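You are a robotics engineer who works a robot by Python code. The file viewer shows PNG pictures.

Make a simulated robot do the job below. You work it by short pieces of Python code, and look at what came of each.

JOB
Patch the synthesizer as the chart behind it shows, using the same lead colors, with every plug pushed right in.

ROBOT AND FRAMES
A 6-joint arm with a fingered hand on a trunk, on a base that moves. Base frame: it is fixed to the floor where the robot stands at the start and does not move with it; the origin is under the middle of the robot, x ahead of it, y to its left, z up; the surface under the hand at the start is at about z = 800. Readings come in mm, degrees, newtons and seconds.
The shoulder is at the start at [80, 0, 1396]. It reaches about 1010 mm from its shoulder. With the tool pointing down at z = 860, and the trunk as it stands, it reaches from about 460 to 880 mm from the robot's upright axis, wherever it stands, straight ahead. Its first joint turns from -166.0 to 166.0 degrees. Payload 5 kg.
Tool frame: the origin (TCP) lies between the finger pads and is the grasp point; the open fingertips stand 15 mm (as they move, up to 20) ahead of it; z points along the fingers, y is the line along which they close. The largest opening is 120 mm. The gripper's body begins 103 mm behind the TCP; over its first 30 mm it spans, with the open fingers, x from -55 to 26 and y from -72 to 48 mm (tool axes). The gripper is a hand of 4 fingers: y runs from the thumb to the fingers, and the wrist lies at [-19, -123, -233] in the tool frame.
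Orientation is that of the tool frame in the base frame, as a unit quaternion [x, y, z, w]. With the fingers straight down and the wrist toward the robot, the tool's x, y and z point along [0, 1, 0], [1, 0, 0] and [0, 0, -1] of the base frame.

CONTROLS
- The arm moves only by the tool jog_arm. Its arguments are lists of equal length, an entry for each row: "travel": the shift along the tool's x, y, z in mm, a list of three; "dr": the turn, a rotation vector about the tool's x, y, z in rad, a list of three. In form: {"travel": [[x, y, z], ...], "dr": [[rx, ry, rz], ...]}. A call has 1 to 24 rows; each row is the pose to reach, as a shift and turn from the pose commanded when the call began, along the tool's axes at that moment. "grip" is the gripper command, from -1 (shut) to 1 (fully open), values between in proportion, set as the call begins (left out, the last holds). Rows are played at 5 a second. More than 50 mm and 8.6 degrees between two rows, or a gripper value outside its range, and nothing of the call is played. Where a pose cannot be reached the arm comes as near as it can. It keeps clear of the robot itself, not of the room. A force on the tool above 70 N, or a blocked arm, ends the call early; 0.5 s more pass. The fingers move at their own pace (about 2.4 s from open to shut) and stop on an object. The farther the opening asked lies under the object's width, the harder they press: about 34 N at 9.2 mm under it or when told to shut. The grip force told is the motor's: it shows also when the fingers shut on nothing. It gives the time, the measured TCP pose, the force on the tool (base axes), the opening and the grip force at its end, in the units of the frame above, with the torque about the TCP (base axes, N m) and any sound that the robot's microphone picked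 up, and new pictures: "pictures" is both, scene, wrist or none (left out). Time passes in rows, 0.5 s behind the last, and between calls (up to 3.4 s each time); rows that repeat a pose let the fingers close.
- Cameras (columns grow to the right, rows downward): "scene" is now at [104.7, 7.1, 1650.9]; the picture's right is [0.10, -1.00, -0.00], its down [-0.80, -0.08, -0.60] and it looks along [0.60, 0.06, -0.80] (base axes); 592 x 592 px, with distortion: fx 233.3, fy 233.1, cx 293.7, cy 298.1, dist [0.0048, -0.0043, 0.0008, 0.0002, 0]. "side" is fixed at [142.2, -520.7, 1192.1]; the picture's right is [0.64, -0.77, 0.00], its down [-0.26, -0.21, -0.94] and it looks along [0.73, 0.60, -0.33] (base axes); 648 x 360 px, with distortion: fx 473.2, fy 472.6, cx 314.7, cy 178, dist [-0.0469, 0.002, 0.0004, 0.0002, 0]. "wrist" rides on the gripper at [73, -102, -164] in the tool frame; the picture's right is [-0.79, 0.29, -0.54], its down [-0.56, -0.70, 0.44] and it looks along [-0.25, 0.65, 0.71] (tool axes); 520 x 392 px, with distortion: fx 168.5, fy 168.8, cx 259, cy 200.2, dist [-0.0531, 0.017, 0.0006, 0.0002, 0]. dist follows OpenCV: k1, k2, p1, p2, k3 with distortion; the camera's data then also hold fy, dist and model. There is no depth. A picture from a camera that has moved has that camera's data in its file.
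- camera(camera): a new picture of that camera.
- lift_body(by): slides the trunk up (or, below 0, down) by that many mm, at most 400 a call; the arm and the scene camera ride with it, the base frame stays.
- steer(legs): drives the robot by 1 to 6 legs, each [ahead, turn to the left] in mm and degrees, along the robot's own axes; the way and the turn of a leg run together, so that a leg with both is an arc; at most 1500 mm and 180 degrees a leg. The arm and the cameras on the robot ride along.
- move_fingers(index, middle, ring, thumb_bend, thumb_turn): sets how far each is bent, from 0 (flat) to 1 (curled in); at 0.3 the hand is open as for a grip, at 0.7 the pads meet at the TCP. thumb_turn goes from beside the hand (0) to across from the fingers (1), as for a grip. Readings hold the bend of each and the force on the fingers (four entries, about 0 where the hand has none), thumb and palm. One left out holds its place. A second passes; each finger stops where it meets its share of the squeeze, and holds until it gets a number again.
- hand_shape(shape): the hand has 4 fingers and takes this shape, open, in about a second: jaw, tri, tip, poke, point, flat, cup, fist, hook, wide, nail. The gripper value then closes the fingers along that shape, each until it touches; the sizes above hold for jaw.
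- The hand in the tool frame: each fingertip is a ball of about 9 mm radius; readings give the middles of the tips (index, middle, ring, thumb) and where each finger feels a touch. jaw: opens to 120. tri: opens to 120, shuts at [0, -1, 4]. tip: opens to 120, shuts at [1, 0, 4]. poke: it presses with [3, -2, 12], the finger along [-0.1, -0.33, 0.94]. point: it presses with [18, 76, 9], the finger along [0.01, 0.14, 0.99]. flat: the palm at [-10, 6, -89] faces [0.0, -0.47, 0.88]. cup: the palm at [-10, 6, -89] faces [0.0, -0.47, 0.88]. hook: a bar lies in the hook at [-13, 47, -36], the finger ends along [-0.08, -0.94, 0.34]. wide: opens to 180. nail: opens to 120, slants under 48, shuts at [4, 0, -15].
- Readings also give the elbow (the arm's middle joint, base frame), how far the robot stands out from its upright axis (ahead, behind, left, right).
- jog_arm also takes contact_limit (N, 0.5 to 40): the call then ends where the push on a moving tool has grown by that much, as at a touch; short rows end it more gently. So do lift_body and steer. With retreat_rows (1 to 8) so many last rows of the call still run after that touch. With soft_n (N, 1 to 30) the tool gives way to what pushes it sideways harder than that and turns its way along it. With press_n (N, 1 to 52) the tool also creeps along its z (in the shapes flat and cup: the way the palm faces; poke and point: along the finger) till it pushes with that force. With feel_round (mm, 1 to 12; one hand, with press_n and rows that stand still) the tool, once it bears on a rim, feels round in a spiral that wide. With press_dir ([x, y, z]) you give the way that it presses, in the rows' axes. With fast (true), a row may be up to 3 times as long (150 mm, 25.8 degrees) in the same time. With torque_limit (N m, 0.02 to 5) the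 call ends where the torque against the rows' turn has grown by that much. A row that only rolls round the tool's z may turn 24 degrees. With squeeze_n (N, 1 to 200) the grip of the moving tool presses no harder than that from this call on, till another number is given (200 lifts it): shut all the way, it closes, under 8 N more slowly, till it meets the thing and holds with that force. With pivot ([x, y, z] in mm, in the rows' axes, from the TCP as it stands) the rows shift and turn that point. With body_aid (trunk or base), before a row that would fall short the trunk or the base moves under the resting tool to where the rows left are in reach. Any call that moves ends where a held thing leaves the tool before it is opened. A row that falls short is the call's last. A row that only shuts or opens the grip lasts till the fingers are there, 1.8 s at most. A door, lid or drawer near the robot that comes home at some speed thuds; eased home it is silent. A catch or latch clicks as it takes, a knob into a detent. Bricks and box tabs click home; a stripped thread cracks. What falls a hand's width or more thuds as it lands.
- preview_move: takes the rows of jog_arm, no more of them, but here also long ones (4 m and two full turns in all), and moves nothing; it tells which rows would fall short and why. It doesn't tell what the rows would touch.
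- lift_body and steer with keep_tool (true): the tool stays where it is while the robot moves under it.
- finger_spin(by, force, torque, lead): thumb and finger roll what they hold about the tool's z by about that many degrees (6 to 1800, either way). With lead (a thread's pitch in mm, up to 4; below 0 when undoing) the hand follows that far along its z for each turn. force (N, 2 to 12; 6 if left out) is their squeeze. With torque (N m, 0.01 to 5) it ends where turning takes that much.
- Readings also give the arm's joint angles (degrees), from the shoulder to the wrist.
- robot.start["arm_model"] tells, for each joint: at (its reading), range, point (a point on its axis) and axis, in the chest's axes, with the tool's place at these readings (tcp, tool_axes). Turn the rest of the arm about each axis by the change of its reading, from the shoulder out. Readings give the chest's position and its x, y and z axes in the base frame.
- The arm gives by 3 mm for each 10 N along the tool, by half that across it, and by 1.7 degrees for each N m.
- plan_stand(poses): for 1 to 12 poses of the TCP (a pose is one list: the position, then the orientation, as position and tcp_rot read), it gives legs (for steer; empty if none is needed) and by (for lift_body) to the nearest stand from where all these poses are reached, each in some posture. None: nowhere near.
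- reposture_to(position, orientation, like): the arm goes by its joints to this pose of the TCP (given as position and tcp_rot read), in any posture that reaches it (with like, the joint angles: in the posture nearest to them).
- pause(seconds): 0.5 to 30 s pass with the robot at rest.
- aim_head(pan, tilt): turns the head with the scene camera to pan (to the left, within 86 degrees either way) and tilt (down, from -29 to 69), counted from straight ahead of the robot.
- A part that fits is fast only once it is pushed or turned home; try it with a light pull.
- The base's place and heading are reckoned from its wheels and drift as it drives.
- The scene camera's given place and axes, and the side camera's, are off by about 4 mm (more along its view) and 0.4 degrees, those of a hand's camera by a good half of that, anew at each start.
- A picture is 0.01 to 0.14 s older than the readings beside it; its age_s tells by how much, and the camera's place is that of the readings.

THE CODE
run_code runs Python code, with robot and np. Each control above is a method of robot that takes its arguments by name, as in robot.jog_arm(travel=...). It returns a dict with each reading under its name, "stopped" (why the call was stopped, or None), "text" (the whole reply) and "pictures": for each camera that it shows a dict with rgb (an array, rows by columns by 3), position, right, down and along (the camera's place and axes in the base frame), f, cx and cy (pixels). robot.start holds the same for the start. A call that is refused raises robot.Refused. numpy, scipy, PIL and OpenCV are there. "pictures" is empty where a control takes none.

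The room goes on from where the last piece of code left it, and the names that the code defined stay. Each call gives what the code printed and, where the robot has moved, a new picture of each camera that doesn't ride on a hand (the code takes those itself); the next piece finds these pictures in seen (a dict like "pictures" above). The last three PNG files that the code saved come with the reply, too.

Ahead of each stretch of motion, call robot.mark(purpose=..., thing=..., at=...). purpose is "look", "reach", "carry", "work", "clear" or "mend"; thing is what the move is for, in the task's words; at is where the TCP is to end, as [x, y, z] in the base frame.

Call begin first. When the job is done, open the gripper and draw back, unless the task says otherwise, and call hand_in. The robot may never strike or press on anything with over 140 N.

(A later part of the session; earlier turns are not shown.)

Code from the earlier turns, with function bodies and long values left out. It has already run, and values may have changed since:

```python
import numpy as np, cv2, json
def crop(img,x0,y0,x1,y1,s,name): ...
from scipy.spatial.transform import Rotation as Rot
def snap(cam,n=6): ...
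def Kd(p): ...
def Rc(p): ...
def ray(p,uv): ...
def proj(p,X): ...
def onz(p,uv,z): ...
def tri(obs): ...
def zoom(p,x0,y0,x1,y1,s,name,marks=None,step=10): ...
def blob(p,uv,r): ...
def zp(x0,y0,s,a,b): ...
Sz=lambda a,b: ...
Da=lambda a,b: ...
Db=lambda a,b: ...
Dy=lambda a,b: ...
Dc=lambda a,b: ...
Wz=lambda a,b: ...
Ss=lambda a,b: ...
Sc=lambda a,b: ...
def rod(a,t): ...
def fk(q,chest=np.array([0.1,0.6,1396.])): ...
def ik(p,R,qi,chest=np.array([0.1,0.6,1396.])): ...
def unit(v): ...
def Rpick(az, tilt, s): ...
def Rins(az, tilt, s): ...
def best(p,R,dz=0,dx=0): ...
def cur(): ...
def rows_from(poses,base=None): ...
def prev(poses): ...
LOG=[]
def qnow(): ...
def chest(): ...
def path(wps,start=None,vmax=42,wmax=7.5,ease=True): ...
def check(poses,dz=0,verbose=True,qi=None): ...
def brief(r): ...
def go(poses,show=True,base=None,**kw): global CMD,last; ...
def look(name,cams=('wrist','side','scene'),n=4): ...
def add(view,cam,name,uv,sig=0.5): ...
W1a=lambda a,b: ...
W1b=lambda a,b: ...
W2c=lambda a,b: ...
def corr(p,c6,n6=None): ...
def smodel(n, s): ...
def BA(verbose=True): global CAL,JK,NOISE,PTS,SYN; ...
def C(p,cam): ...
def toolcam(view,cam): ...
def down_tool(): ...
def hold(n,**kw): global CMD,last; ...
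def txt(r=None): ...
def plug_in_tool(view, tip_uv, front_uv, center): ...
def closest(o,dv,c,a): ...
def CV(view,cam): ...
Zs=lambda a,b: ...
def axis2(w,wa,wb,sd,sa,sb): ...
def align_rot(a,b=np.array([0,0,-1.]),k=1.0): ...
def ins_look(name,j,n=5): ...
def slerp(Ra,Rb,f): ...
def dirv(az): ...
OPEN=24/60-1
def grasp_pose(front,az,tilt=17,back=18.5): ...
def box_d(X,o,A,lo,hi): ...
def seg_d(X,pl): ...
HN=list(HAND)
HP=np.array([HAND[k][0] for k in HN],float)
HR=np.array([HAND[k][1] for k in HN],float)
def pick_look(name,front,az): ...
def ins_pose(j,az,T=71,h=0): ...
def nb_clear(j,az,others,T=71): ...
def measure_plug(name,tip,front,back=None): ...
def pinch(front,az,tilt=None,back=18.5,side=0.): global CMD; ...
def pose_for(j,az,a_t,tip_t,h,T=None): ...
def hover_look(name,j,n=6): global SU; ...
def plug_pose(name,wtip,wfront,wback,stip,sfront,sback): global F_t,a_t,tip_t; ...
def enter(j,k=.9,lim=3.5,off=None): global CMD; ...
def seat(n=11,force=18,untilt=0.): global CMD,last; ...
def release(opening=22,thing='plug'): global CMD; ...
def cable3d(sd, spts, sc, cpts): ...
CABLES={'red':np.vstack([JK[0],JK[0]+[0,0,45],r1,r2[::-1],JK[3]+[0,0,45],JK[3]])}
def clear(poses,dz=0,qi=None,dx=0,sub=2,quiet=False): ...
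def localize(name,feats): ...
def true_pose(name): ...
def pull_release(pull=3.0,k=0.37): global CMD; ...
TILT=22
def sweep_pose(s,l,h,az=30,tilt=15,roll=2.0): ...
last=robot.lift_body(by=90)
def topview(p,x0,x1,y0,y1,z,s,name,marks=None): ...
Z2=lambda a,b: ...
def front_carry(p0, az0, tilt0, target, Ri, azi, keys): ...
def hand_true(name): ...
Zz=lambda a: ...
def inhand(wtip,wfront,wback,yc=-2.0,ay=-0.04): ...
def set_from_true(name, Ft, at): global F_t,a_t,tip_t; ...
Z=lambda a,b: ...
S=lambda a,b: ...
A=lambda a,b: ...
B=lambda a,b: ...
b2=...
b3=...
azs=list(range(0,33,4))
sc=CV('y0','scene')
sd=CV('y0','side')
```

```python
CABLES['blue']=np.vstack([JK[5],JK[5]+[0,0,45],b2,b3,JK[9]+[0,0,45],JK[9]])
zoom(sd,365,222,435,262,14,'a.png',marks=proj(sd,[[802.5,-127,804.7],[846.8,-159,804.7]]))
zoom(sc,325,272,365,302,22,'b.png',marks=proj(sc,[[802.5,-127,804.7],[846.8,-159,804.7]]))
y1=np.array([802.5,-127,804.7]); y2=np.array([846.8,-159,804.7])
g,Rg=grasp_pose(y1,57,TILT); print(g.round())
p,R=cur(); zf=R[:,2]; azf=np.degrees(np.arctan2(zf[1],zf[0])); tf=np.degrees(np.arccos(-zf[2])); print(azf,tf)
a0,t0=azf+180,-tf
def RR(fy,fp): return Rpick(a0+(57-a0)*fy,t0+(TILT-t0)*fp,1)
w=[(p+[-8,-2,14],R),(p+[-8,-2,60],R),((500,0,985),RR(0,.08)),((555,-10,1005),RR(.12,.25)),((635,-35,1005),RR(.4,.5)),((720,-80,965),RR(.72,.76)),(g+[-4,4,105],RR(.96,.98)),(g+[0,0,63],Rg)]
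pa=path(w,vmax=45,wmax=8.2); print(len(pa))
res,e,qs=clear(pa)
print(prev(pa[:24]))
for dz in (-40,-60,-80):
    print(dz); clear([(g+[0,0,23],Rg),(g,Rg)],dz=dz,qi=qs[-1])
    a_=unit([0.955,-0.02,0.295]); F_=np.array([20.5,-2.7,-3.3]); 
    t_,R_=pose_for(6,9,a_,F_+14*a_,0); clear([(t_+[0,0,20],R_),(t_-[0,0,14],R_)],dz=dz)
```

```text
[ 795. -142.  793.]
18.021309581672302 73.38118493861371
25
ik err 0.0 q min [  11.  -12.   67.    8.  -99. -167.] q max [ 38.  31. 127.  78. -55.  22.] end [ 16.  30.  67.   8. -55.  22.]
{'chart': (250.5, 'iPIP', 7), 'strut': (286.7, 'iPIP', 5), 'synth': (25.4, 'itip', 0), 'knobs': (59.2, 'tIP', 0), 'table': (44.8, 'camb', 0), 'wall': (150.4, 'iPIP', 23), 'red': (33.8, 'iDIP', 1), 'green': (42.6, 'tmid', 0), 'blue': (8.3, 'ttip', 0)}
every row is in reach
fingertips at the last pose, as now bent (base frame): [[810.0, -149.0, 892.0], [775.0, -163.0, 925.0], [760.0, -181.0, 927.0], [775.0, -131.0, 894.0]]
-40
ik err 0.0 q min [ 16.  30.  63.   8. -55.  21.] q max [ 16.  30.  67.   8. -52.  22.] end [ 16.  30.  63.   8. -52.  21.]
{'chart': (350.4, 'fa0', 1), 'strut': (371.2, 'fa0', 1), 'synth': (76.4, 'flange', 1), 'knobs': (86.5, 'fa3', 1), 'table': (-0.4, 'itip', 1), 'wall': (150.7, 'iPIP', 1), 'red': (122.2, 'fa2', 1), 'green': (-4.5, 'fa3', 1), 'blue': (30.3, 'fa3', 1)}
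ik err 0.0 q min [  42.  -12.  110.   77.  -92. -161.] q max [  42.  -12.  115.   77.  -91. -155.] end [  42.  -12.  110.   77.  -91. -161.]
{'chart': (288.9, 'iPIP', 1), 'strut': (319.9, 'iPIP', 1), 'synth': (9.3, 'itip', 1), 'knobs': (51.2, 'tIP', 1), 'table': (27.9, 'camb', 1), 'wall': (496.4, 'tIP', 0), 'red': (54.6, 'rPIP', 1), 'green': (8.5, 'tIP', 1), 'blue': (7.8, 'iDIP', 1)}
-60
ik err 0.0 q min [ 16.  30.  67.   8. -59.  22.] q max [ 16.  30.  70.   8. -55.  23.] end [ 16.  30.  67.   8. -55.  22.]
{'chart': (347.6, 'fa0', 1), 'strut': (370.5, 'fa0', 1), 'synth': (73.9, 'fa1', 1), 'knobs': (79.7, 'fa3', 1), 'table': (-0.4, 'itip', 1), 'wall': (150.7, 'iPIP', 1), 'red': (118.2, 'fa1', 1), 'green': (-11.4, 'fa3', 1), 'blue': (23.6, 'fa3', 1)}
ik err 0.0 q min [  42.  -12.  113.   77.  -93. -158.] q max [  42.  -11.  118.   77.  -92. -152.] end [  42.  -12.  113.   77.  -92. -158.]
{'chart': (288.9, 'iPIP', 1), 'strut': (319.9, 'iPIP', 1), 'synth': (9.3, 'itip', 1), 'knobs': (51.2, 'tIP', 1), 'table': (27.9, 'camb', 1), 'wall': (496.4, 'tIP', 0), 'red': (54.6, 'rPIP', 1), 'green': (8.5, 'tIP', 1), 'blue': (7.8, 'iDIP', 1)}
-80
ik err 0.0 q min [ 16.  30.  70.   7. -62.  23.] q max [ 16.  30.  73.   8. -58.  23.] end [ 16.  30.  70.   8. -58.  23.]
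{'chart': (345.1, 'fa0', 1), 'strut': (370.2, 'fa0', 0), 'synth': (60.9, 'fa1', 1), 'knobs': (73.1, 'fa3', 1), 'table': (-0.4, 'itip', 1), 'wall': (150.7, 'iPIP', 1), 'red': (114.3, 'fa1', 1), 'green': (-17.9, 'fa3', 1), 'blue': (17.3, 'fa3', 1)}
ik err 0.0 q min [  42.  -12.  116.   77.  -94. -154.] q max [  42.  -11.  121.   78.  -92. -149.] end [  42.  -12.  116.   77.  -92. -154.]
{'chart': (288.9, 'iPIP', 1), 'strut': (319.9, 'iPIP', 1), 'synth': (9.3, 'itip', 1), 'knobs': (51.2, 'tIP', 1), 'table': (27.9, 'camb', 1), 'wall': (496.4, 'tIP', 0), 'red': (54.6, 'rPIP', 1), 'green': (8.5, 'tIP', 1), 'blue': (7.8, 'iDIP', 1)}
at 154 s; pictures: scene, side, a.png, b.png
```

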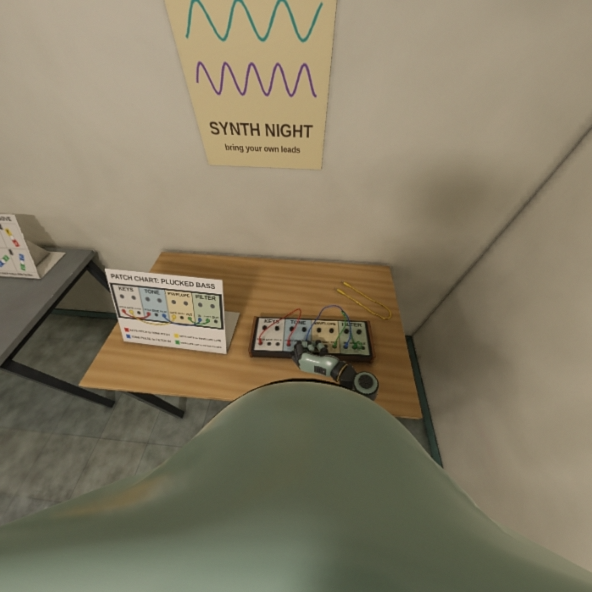

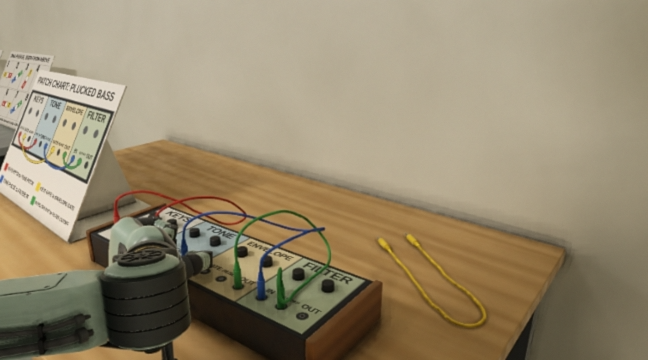

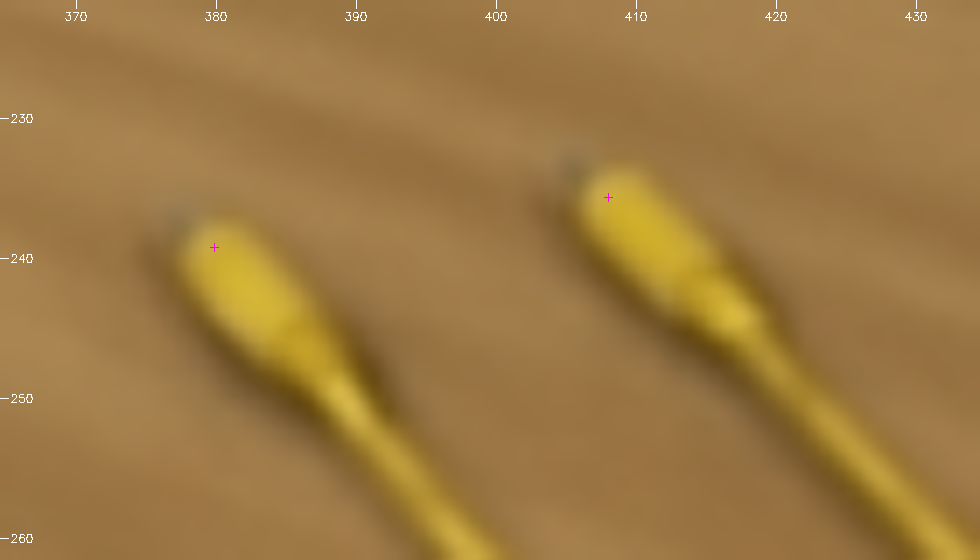

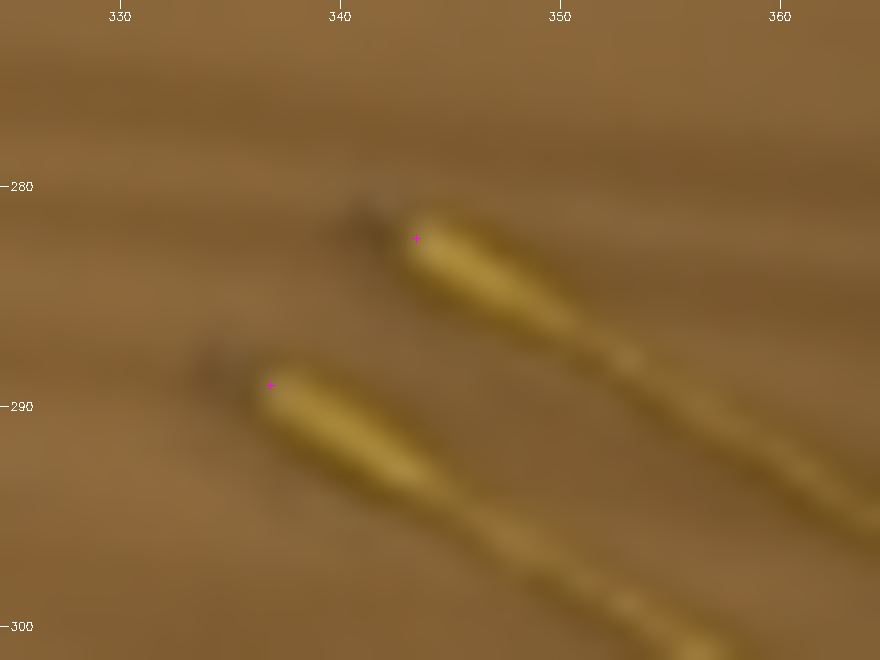

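```python
w=[(p+[-8,-2,14],R),(p+[-8,-2,60],R),((500,0,980),RR(0,.08)),((555,-10,1000),RR(.12,.25)),((635,-35,1000),RR(.4,.5)),((720,-80,960),RR(.72,.76)),(g+[-4,4,90],RR(.97,.98)),(g+[0,0,23],Rg)]
pa=[(p+[-3,-1,5],R)]+path(w[1:],start=w[0],vmax=45,wmax=8.2); pa.insert(1,w[0]); print(len(pa))
res,e,qs=clear(pa+[(g,Rg)])
print(prev(pa[:24]))
print([ (i,x[0].round().tolist()) for i,x in enumerate(pa)])
```

```text
27
ik err 0.0 q min [  11.  -12.   55.    9.  -99. -169.] q max [ 38.  31. 126.  77. -44.  21.] end [ 16.  31.  55.   9. -44.  20.]
{'chart': (250.4, 'iPIP', 8), 'strut': (285.8, 'iPIP', 6), 'synth': (11.2, 'itip', 0), 'knobs': (49.1, 'tIP', 0), 'table': (-0.4, 'itip', 27), 'wall': (150.3, 'iPIP', 25), 'red': (31.3, 'rPIP', 0), 'green': (10.5, 'fa3', 27), 'blue': (5.1, 'ttip', 0)}
every row is in reach
fingertips at the last pose, as now bent (base frame): [[802.0, -136.0, 919.0], [770.0, -153.0, 954.0], [757.0, -172.0, 958.0], [765.0, -123.0, 921.0]]
[(0, [486.0, 3.0, 875.0]), (1, [481.0, 2.0, 884.0]), (2, [481.0, 2.0, 906.0]), (3, [485.0, 2.0, 949.0]), (4, [503.0, -0.0, 982.0]), (5, [522.0, -3.0, 993.0]), (6, [542.0, -7.0, 999.0]), (7, [559.0, -11.0, 1000.0]), (8, [574.0, -15.0, 1000.0]), (9, [589.0, -19.0, 1000.0]), (10, [602.0, -23.0, 1000.0]), (11, [615.0, -28.0, 1000.0]), (12, [629.0, -33.0, 1000.0]), (13, [642.0, -38.0, 1000.0]), (14, [655.0, -44.0, 997.0]), (15, [669.0, -50.0, 992.0]), (16, [682.0, -57.0, 985.0]), (17, [695.0, -65.0, 977.0]), (18, [708.0, -73.0, 968.0]), (19, [722.0, -81.0, 959.0]), (20, [737.0, -92.0, 949.0]), (21, [755.0, -106.0, 937.0]), (22, [771.0, -120.0, 923.0]), (23, [784.0, -131.0, 905.0]), (24, [791.0, -138.0, 882.0]), (25, [794.0, -141.0, 838.0]), (26, [795.0, -142.0, 816.0])]
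at 154 s; pictures: scene, side
```

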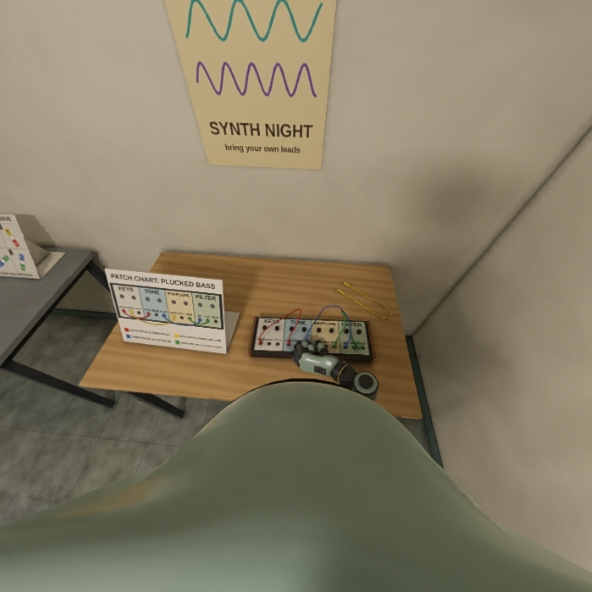

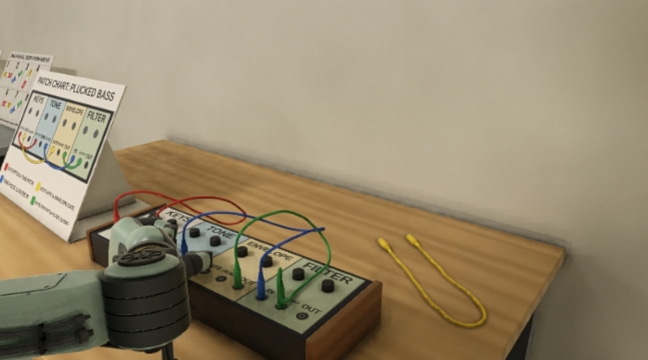

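```python
CMD=None
robot.mark(purpose='clear',thing='blue lead',at=pa[3][0].round().tolist())
go(pa[:4],show=False); print(last['position'],last['force'],last['finger forces'],last['stopped'])
if not last['stopped'] and np.linalg.norm(last['force'])<3:
    robot.mark(purpose='reach',thing='yellow lead',at=g.round().tolist())
    go(pa[4:],show=False,grip=OPEN); txt()
    pick_look('y1',y1,57)
    zoom(CV('y1','wrist'),0,0,520,392,2,'b.png',step=20)
```

```text
[484.0, 2.4, 947.0] [-0.2, 0.0, -0.7] [0.0, 0.0, 0.1, 0.0, 0.0, 0.0] None
clock: 160.5
position: [795.6, -139.9, 817.4]
tcp_rot: [0.862, 0.469, 0.167, -0.092]
force: [0.1, -0.6, -0.6]
wrist_torque: [-0.04, 0.05, -0.03]
opening: 24.2
gripper_force: 0.1
bend: [0.72, 0.93, 0.95, 0.48, 1.0]
finger forces: [0.1, 0.1, 0.1, 0.1, 0.0, 0.0]
fingertips: [[3.8, 20.9, -14.1], [-12.2, -3.0, -55.4], [-32.9, -8.3, -64.5], [3.8, -22.1, -17.1]]
joint angles: [16.3, 30.4, 0.0, 59.5, 8.8, -48.6, 20.7]
at 160 s; pictures: scene, side, a.png, b.png
```

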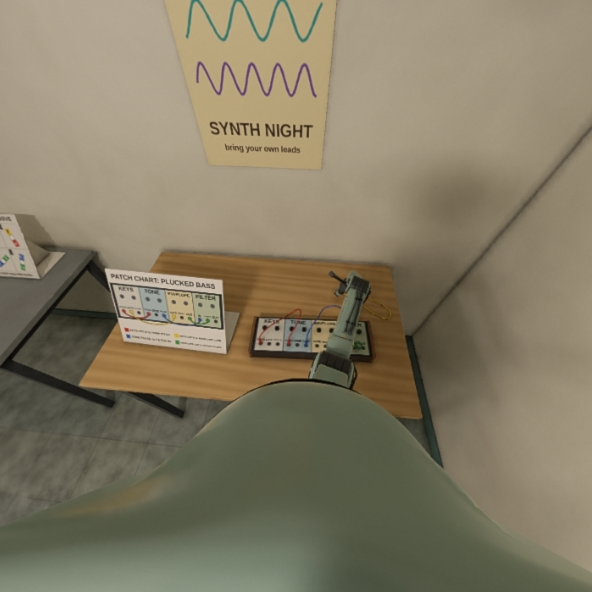

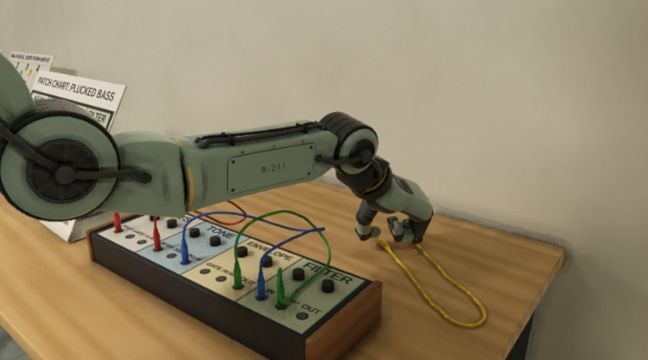

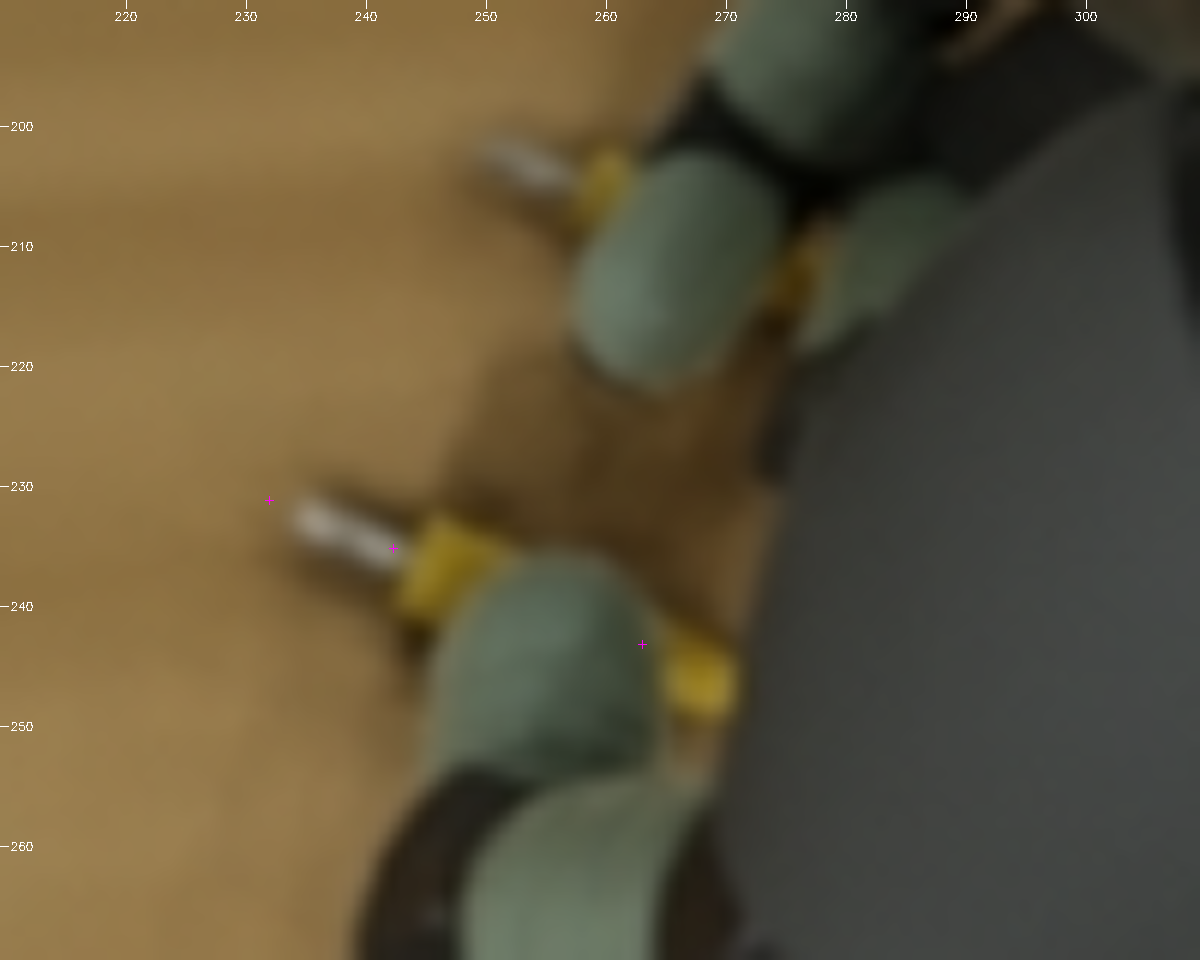

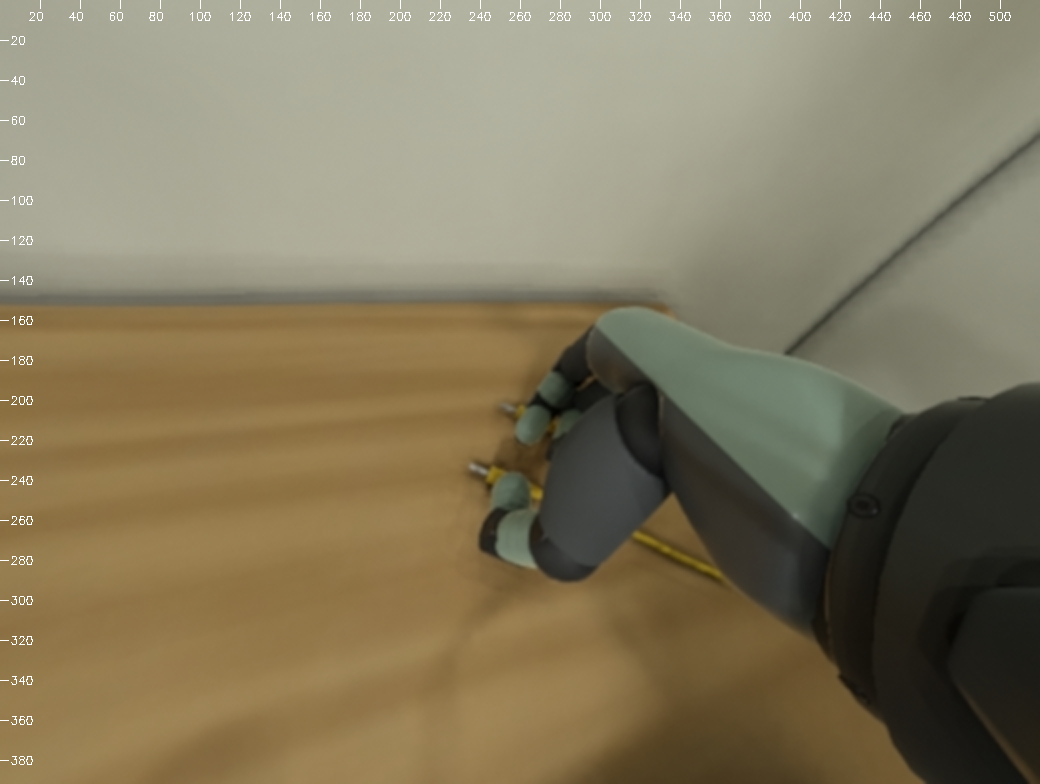

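```python
f,az=measure_plug('y1',(290,513),(418,562),(700,675))
g,Rg=grasp_pose(f,az,TILT)
X=g+HP@Rg.T
seg=np.array([y2+14*dirv(57),y2-120*dirv(57)])
d=seg_d(X,seg)-HR-5.2
print(sorted(zip(d.round(1),HN))[:6])
print(sorted(zip((X[:,2]-HR-799.5).round(1),HN))[:8])
```

```text
[[ 808.2 -117.1  804.7]
 [ 800.4 -129.3  804.7]
 [ 782.7 -155.6  804.7]] az 56.5
[(np.float64(8.3), 'rPIP'), (np.float64(9.7), 'mPIP'), (np.float64(12.0), 'iDIP'), (np.float64(17.0), 'iPIP'), (np.float64(25.2), 'rprox'), (np.float64(25.7), 'itip')]
[(np.float64(-0.4), 'itip'), (np.float64(0.4), 'ttip'), (np.float64(0.5), 'tIP'), (np.float64(3.9), 'rPIP'), (np.float64(8.5), 'iDIP'), (np.float64(9.4), 'rDIP'), (np.float64(12.5), 'mPIP'), (np.float64(14.0), 'mDIP')]
at 160 s; pictures: none, as the robot has not moved
```

```python
robot.mark(purpose='reach',thing='yellow lead',at=g.round().tolist())
pinch(f,az,side=0)
V=look('y1g',cams=('wrist','side'),n=4); w_=CV('y1g','wrist')
zoom(w_,210,195,290,255,13,'a.png')
zoom(CV('y1g','side'),340,190,460,280,8,'b.png')
```

```text
down [793.5, -144.5, 793.9] [-1.2, 0.0, 2.6] [0.3, 0.0, 0.0, 0.0, 2.9, 0.1] [None, None, None, [-2.6, -19.0, -7.8]]
clock: 163.7
position: [793.7, -144.7, 793.8]
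tcp_rot: [0.864, 0.466, 0.167, -0.091]
force: [-0.9, 0.1, 3.0]
mean force: [-0.91, 0.26, 2.95]
wrist_torque: [0.01, 0.01, -0.03]
opening: 4.0
gripper_force: 5.2
bend: [0.75, 0.93, 0.95, 0.48, 1.0]
finger forces: [1.9, 0.0, 0.0, 0.0, 4.0, 0.1]
fingertips: [[5.2, 8.5, -14.1], [-12.2, -3.0, -55.4], [-32.4, -8.2, -65.7], [3.3, -15.0, -16.9]]
touch: [[4.3, 2.0, -10.6], -, -, [0.4, -8.3, -9.8]]
joint angles: [16.5, 30.6, 0.0, 55.3, 9.2, -44.5, 20.2]
at 164 s; pictures: scene, side, a.png, b.png
```

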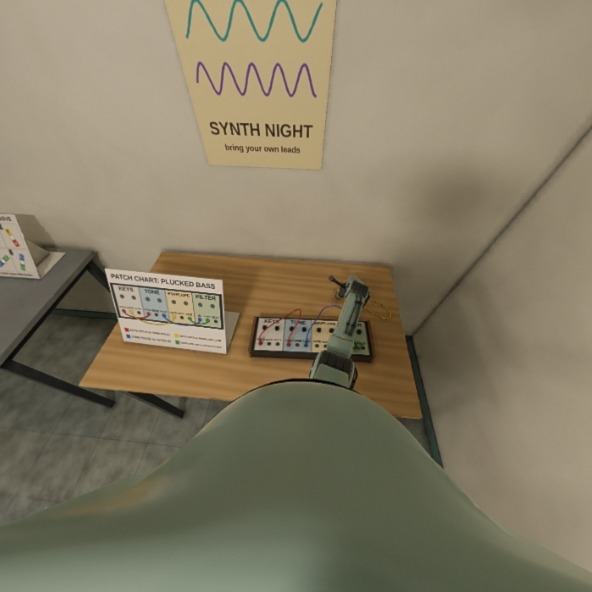

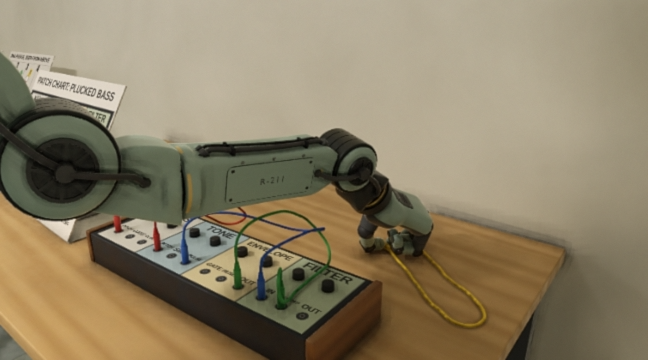

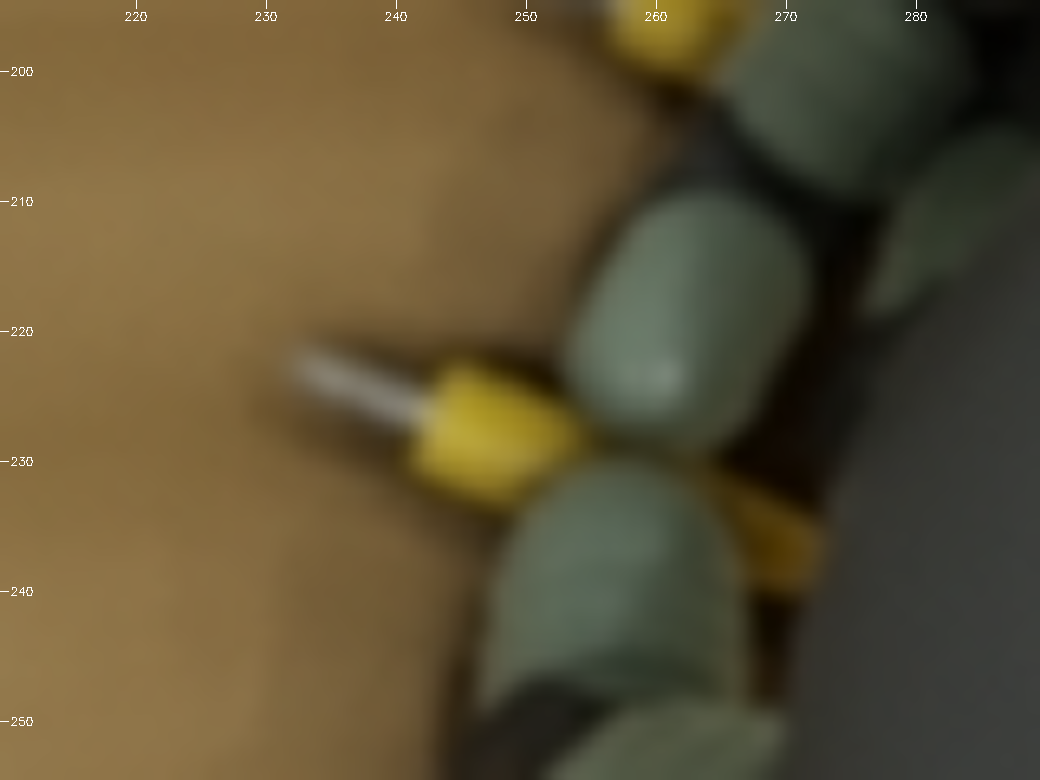

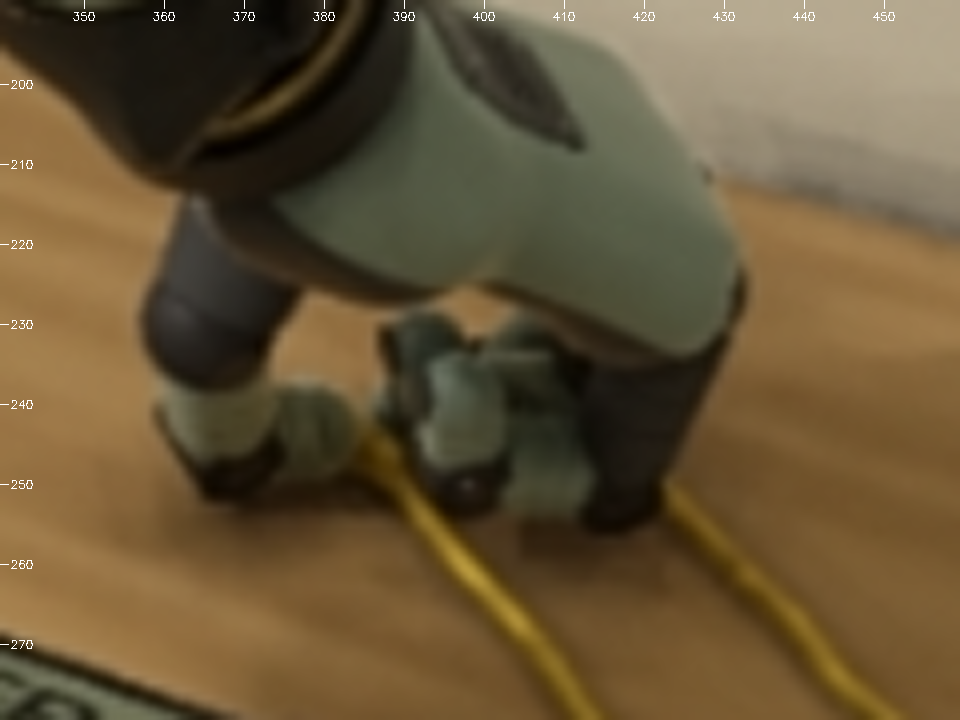

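```python
for i,r in enumerate(LOG):
    if 'touch' in r and r['opening']<8 and r['position'][2]<830: print(i,r['clock'],r['position'],r['opening'],r['gripper_force'],r['finger forces'],r['fingertips'][0],r['fingertips'][3],r['touch'][0],r['touch'][3]); n_=LOG[i+1] if i+1<len(LOG) else None; print('   next',None if n_ is None else (n_['opening'],n_['gripper_force'],n_['finger forces'],n_['fingertips'][0],n_['fingertips'][3]))
a_t=unit([0.955,-0.02,0.295]); F_t=np.array([20.5,-2.7,-3.3]); tip_t=F_t+14*a_t
p0,R0=cur()
target,Ri=pose_for(6,9,a_t,tip_t,20); print(target)
keys=[(p0+[-6,-8,70],.05,0),((725,-100,950),.3,.25),((640,-60,995),.6,.5),((560,-45,1003),.88,.75),((507,-39,990),1,.92)]
pc=front_carry(p0,az,TILT,target+[0,0,40],Ri,9,keys); print(len(pc))
res,e,qs=clear(pc)
print([ (i,x[0].round().tolist()) for i,x in enumerate(pc)])
```

```text
5 10.8 [657.6, 130.8, 817.4] 0.0 4.7 [4.2, 0.0, 0.0, 0.0, 4.2, 0.0] [3.0, 5.0, 4.9] [0.6, -8.3, 2.8] [-1.1, 0.2, 8.9] [-1.8, -3.4, 8.4]
   next (0.0, 14.5, [0.0, 0.0, 0.0, 0.0, 0.0, 0.1], [3.0, 4.1, 5.0], [-0.4, -5.7, 3.1])
11 22.5 [659.9, 129.8, 793.3] 3.4 5.3 [4.0, 0.0, 0.1, 0.0, 5.9, 0.1] [5.1, 8.2, -14.9] [2.9, -15.3, -17.3] [4.1, 1.0, -12.2] [0.5, -7.9, -11.1]
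   next (2.1, 5.6, [4.9, 0.0, 0.0, 0.1, 4.5, 0.0], [5.7, 8.2, -13.9], [3.0, -13.0, -17.5])
25 45.4 [715.6, 147.4, 794.3] 3.7 12.7 [4.3, 0.0, 0.0, 0.0, 6.2, 0.0] [5.9, 8.1, -15.6] [3.0, -14.6, -16.9] [3.8, 0.7, -13.0] [1.8, -8.1, -11.4]
   next (1.3, 5.4, [6.4, 0.0, 0.0, 0.0, 6.2, 0.0], [4.6, 8.8, -14.3], [4.1, -14.6, -16.7])
34 68.7 [913.8, 49.8, 793.9] 4.7 5.1 [3.0, 0.0, 0.1, 0.1, 4.5, 0.1] [6.1, 8.5, -15.8] [3.2, -15.1, -17.8] [5.0, 0.8, -11.8] [0.7, -10.0, -11.8]
   next (1.0, 5.6, [6.3, 0.0, 0.1, 0.0, 6.0, 0.0], [5.1, 7.9, -14.7], [2.5, -14.7, -17.0])
43 90.8 [724.4, 400.5, 795.4] 3.8 12.3 [1.7, 0.0, 0.1, 0.0, 4.0, 0.1] [6.0, 8.8, -14.2] [2.5, -15.0, -17.0] [3.8, 2.5, -12.5] [0.0, -6.2, -10.6]
   next (0.2, 5.7, [8.8, 0.0, 0.0, 0.1, 8.4, 0.0], [5.6, 8.6, -13.9], [3.6, -13.6, -15.7])
57 119.9 [758.9, 63.8, 795.4] 4.1 5.0 [4.0, 0.1, 0.0, 0.1, 5.3, 0.0] [4.3, 9.2, -15.2] [3.3, -14.0, -17.2] [4.5, 3.1, -12.1] [1.1, -7.1, -10.4]
   next (0.6, 5.3, [6.0, 0.0, 0.1, 0.0, 5.6, 0.0], [4.8, 7.9, -14.2], [3.0, -14.0, -16.0])
66 138.7 [789.2, 29.8, 793.9] 3.1 5.4 [4.6, 0.0, 0.0, 0.0, 6.9, 0.0] [6.1, 7.2, -14.4] [2.6, -15.6, -17.2] [4.5, 1.7, -12.0] [0.6, -8.4, -10.8]
   next (1.4, 5.8, [9.5, 0.0, 0.0, 0.0, 9.3, 0.0], [6.0, 6.8, -15.1], [3.8, -14.0, -16.9])
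77 163.7 [793.7, -144.7, 793.8] 4.0 5.2 [1.9, 0.0, 0.0, 0.0, 4.0, 0.1] [5.2, 8.5, -14.1] [3.3, -15.0, -16.9] [4.3, 2.0, -10.6] [0.4, -8.3, -9.8]
   next None
[493.70435155 -38.54241207 906.25923935]
26
ik err 0.0 q min [  12.  -12.   56.    9.  -95. -155.] q max [ 42.  31. 127.  77. -45.  21.] end [  42.  -12.  115.   77.  -92. -155.]
{'chart': (277.3, 'iMCP', 16), 'strut': (315.7, 'iPIP', 21), 'synth': (79.3, 'flange', 0), 'knobs': (94.4, 'ttip', 25), 'table': (5.0, 'itip', 0), 'wall': (152.1, 'iPIP', 2), 'red': (60.4, 'iDIP', 25), 'green': (13.9, 'fa3', 0), 'blue': (32.2, 'itip', 25)}
[(0, [794.0, -145.0, 799.0]), (1, [794.0, -145.0, 807.0]), (2, [793.0, -148.0, 825.0]), (3, [788.0, -153.0, 861.0]), (4, [781.0, -149.0, 885.0]), (5, [770.0, -140.0, 905.0]), (6, [756.0, -126.0, 922.0]), (7, [742.0, -113.0, 936.0]), (8, [727.0, -102.0, 948.0]), (9, [714.0, -93.0, 959.0]), (10, [699.0, -85.0, 969.0]), (11, [684.0, -77.0, 978.0]), (12, [669.0, -70.0, 986.0]), (13, [654.0, -64.0, 991.0]), (14, [639.0, -60.0, 995.0]), (15, [625.0, -56.0, 997.0]), (16, [611.0, -53.0, 999.0]), (17, [597.0, -51.0, 1001.0]), (18, [583.0, -48.0, 1002.0]), (19, [568.0, -46.0, 1003.0]), (20, [551.0, -44.0, 1002.0]), (21, [531.0, -41.0, 996.0]), (22, [512.0, -39.0, 990.0]), (23, [496.0, -39.0, 991.0]), (24, [494.0, -39.0, 965.0]), (25, [494.0, -39.0, 946.0])]
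at 164 s; pictures: none, as the robot has not moved
```

```python
R0n=Rpick(az,TILT,1); st=(p0+[0,0,13],R0n); az1=189; t1=-np.degrees(np.arccos(-Ri[2,2]))
keys=[(p0+[-8,-2,70],.05,0),((725,-85,950),.3,.25),((640,-45,993),.6,.5),((560,-36,1002),.88,.75),((510,-38,994),1,.92)]
w=[(np.array(p_,float),Rpick(az+(az1-az)*fy,TILT+(t1-TILT)*fp,1)) for p_,fy,fp in keys]
pc=[(p0+[0,0,5],R0n),st]+path(w+[(target+[0,0,72],Ri)],start=st,vmax=38,wmax=8.3); print(len(pc))
res,e,qs=clear(pc); print(prev(pc[:24]))
if len(pc)<=25 and e<1:
    CMD=None
    robot.mark(purpose='carry',thing='yellow lead',at=(target-[0,0,20]).round().tolist())
    go(pc,show=False); CMD=None; txt()
    V=look('y1h',n=5); w_=CV('y1h','wrist'); p,R=cur()
    X=[smodel('J%d'%k,SYN) for k in range(12)]+[smodel('K%d'%k,SYN) for k in range(8)]
    zoom(w_,100,130,330,392,4,'a.png',marks=proj(w_,X))
    zoom(w_,210,195,290,255,13,'b.png',marks=proj(w_,[p+R@tip_t,p+R@F_t]))
    print(proj(w_,X).round(1))
```

```text
24
ik err 0.0 q min [  10.  -11.   56.    9.  -94. -150.] q max [ 42.  31. 128.  78. -45.  21.] end [  42.  -11.  120.   78.  -93. -150.]
{'chart': (263.8, 'iMCP', 15), 'strut': (305.5, 'iPIP', 18), 'synth': (79.3, 'flange', 0), 'knobs': (100.0, 'fa4', 0), 'table': (5.0, 'itip', 0), 'wall': (152.1, 'iPIP', 1), 'red': (76.4, 'iDIP', 23), 'green': (13.9, 'fa3', 0), 'blue': (47.3, 'flange', 0)}
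every row is in reach
fingertips at the last pose, as now bent (base frame): [[477.0, -30.0, 976.0], [444.0, -48.0, 1004.0], [441.0, -53.0, 1027.0], [478.0, -54.0, 978.0]]
clock: 169.0
position: [493.5, -34.9, 976.6]
tcp_rot: [-0.057, 0.802, 0.051, 0.592]
force: [1.5, 0.3, 0.5]
wrist_torque: [0.02, -0.02, 0.0]
opening: 0.8
gripper_force: 5.3
bend: [0.75, 1.0, 1.0, 0.48, 1.0]
finger forces: [9.0, 0.0, 0.0, 0.0, 8.5, 0.0]
fingertips: [[4.7, 8.4, -14.0], [-11.6, -3.3, -69.9], [-32.8, -5.6, -77.7], [3.6, -14.4, -17.1]]
touch: [[4.1, 0.7, -9.9], -, -, [4.1, -6.9, -11.6]]
joint angles: [41.4, -11.6, 0.0, 120.2, 77.3, -92.9, -150.3]
[[ 227.2  130.2]
 [ 220.8  135.9]
 [ 213.4  142.6]
 [ 202.1  152.9]
 [ 191.4  162.7]
 [ 178.5  174.6]
 [ 157.7  193.9]
 [ 136.8  213.6]
 [ 109.7  239.2]
 [  57.8  287. ]
 [ -25.5  356.3]
 [-371.4  612.6]
 [ 222.8  158.6]
 [ 213.4  169.6]
 [ 199.8  185.8]
 [ 185.1  203.3]
 [ 162.5  230.6]
 [ 136.6  262.1]
 [  90.8  317.1]
 [   8.8  408.3]]
at 169 s; pictures: scene, side, a.png, b.png
```

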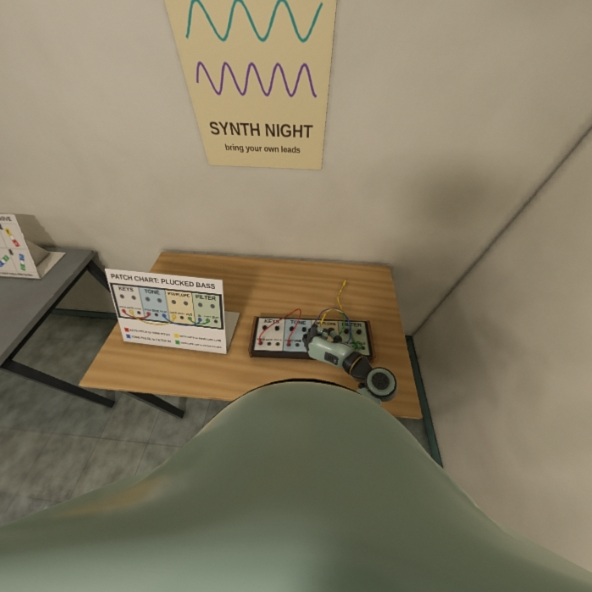

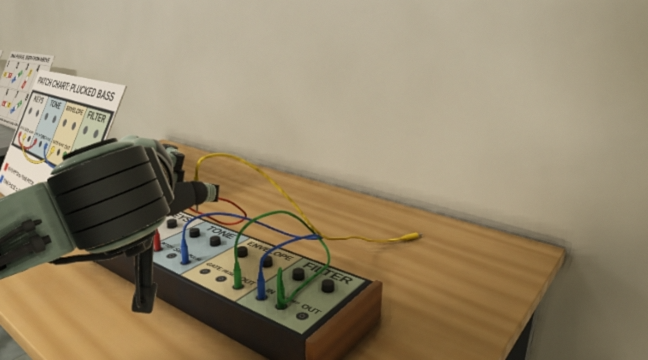

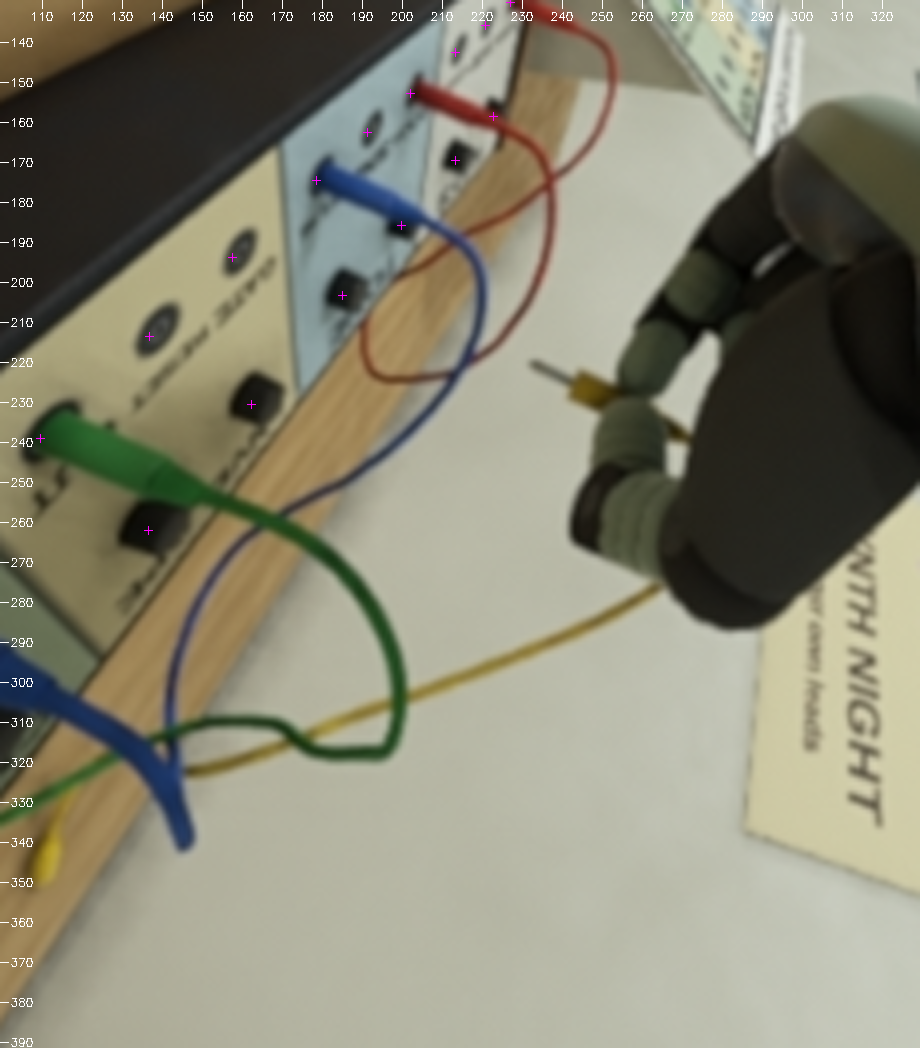

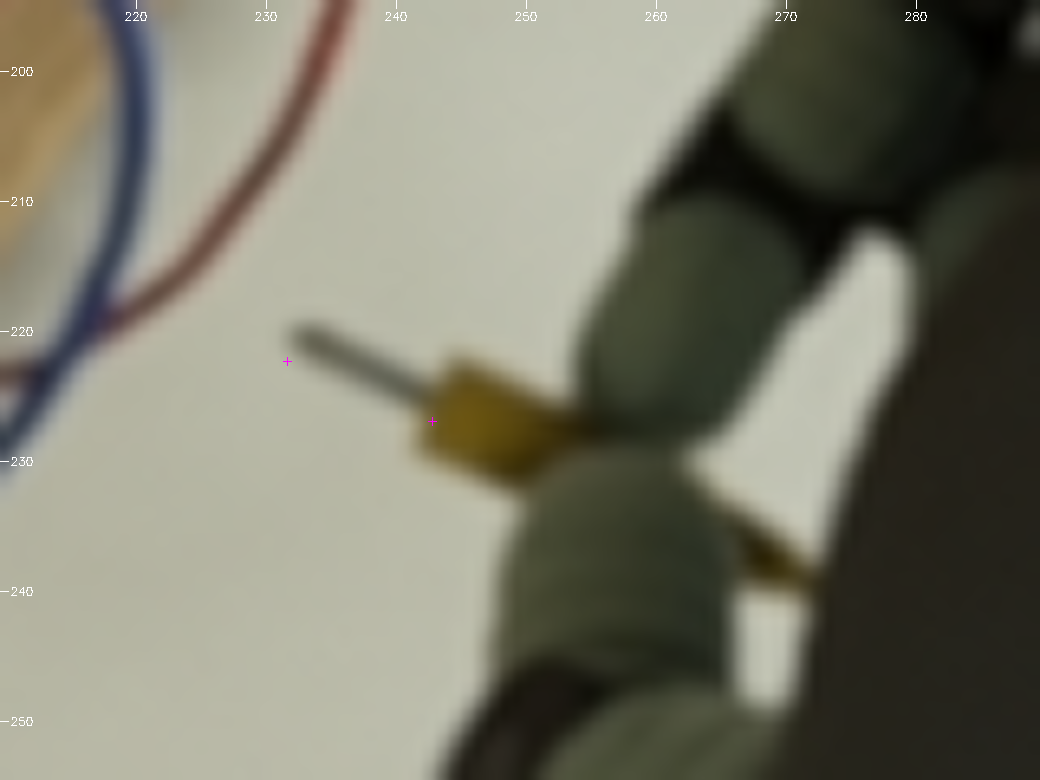

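```python
zoom(w_,120,150,210,275,9,'a.png',marks=proj(w_,X))
zoom(CV('y1h','side'),160,140,440,320,4,'b.png',step=20)
zoom(CV('y1h','scene'),280,265,400,365,9,'c.png',step=10)
print(pc[-1][0], Rot.from_matrix(pc[-1][1]).as_quat(), np.degrees(Rot.from_matrix(cur()[1]@pc[-1][1].T).as_rotvec()))
for k in NOISE: print(k,np.round(NOISE[k],2))
```

```text
[493.70435155 -38.54241207 978.25923935] [-0.05721404  0.80266253  0.05460052  0.59116682] [-0.30713733 -0.14381806 -0.26452951]
v0 [ 0.12 -0.06 -0.01 -0.03 -0.04  0.01]
v1 [-0.18  0.16 -0.01 -0.01  0.04 -0.06]
v10 [-0.15 -0.01 -0.01  0.06  0.01 -0.05]
v2 [ 0.2  -0.23 -0.02 -0.04 -0.02  0.02]
v3 [ 0.13  0.19  0.17  0.04 -0.03  0.01]
v4 [-0.12 -0.03 -0.1  -0.01  0.03  0.  ]
v25 [-0.6   0.01 -2.98 -0.07  0.04 -0.03]
v32 [ 0.07  0.97 -0.9  -0.07  0.02 -0.08]
v40 [-0.11  0.96 -1.81 -0.08 -0.05  0.01]
v46 [ 0.01 -2.9  -0.73  0.03 -0.13 -0.11]
v47 [ 0.37 -3.03 -2.3  -0.08 -0.26 -0.18]
at 169 s; pictures: a.png, b.png, c.png
```

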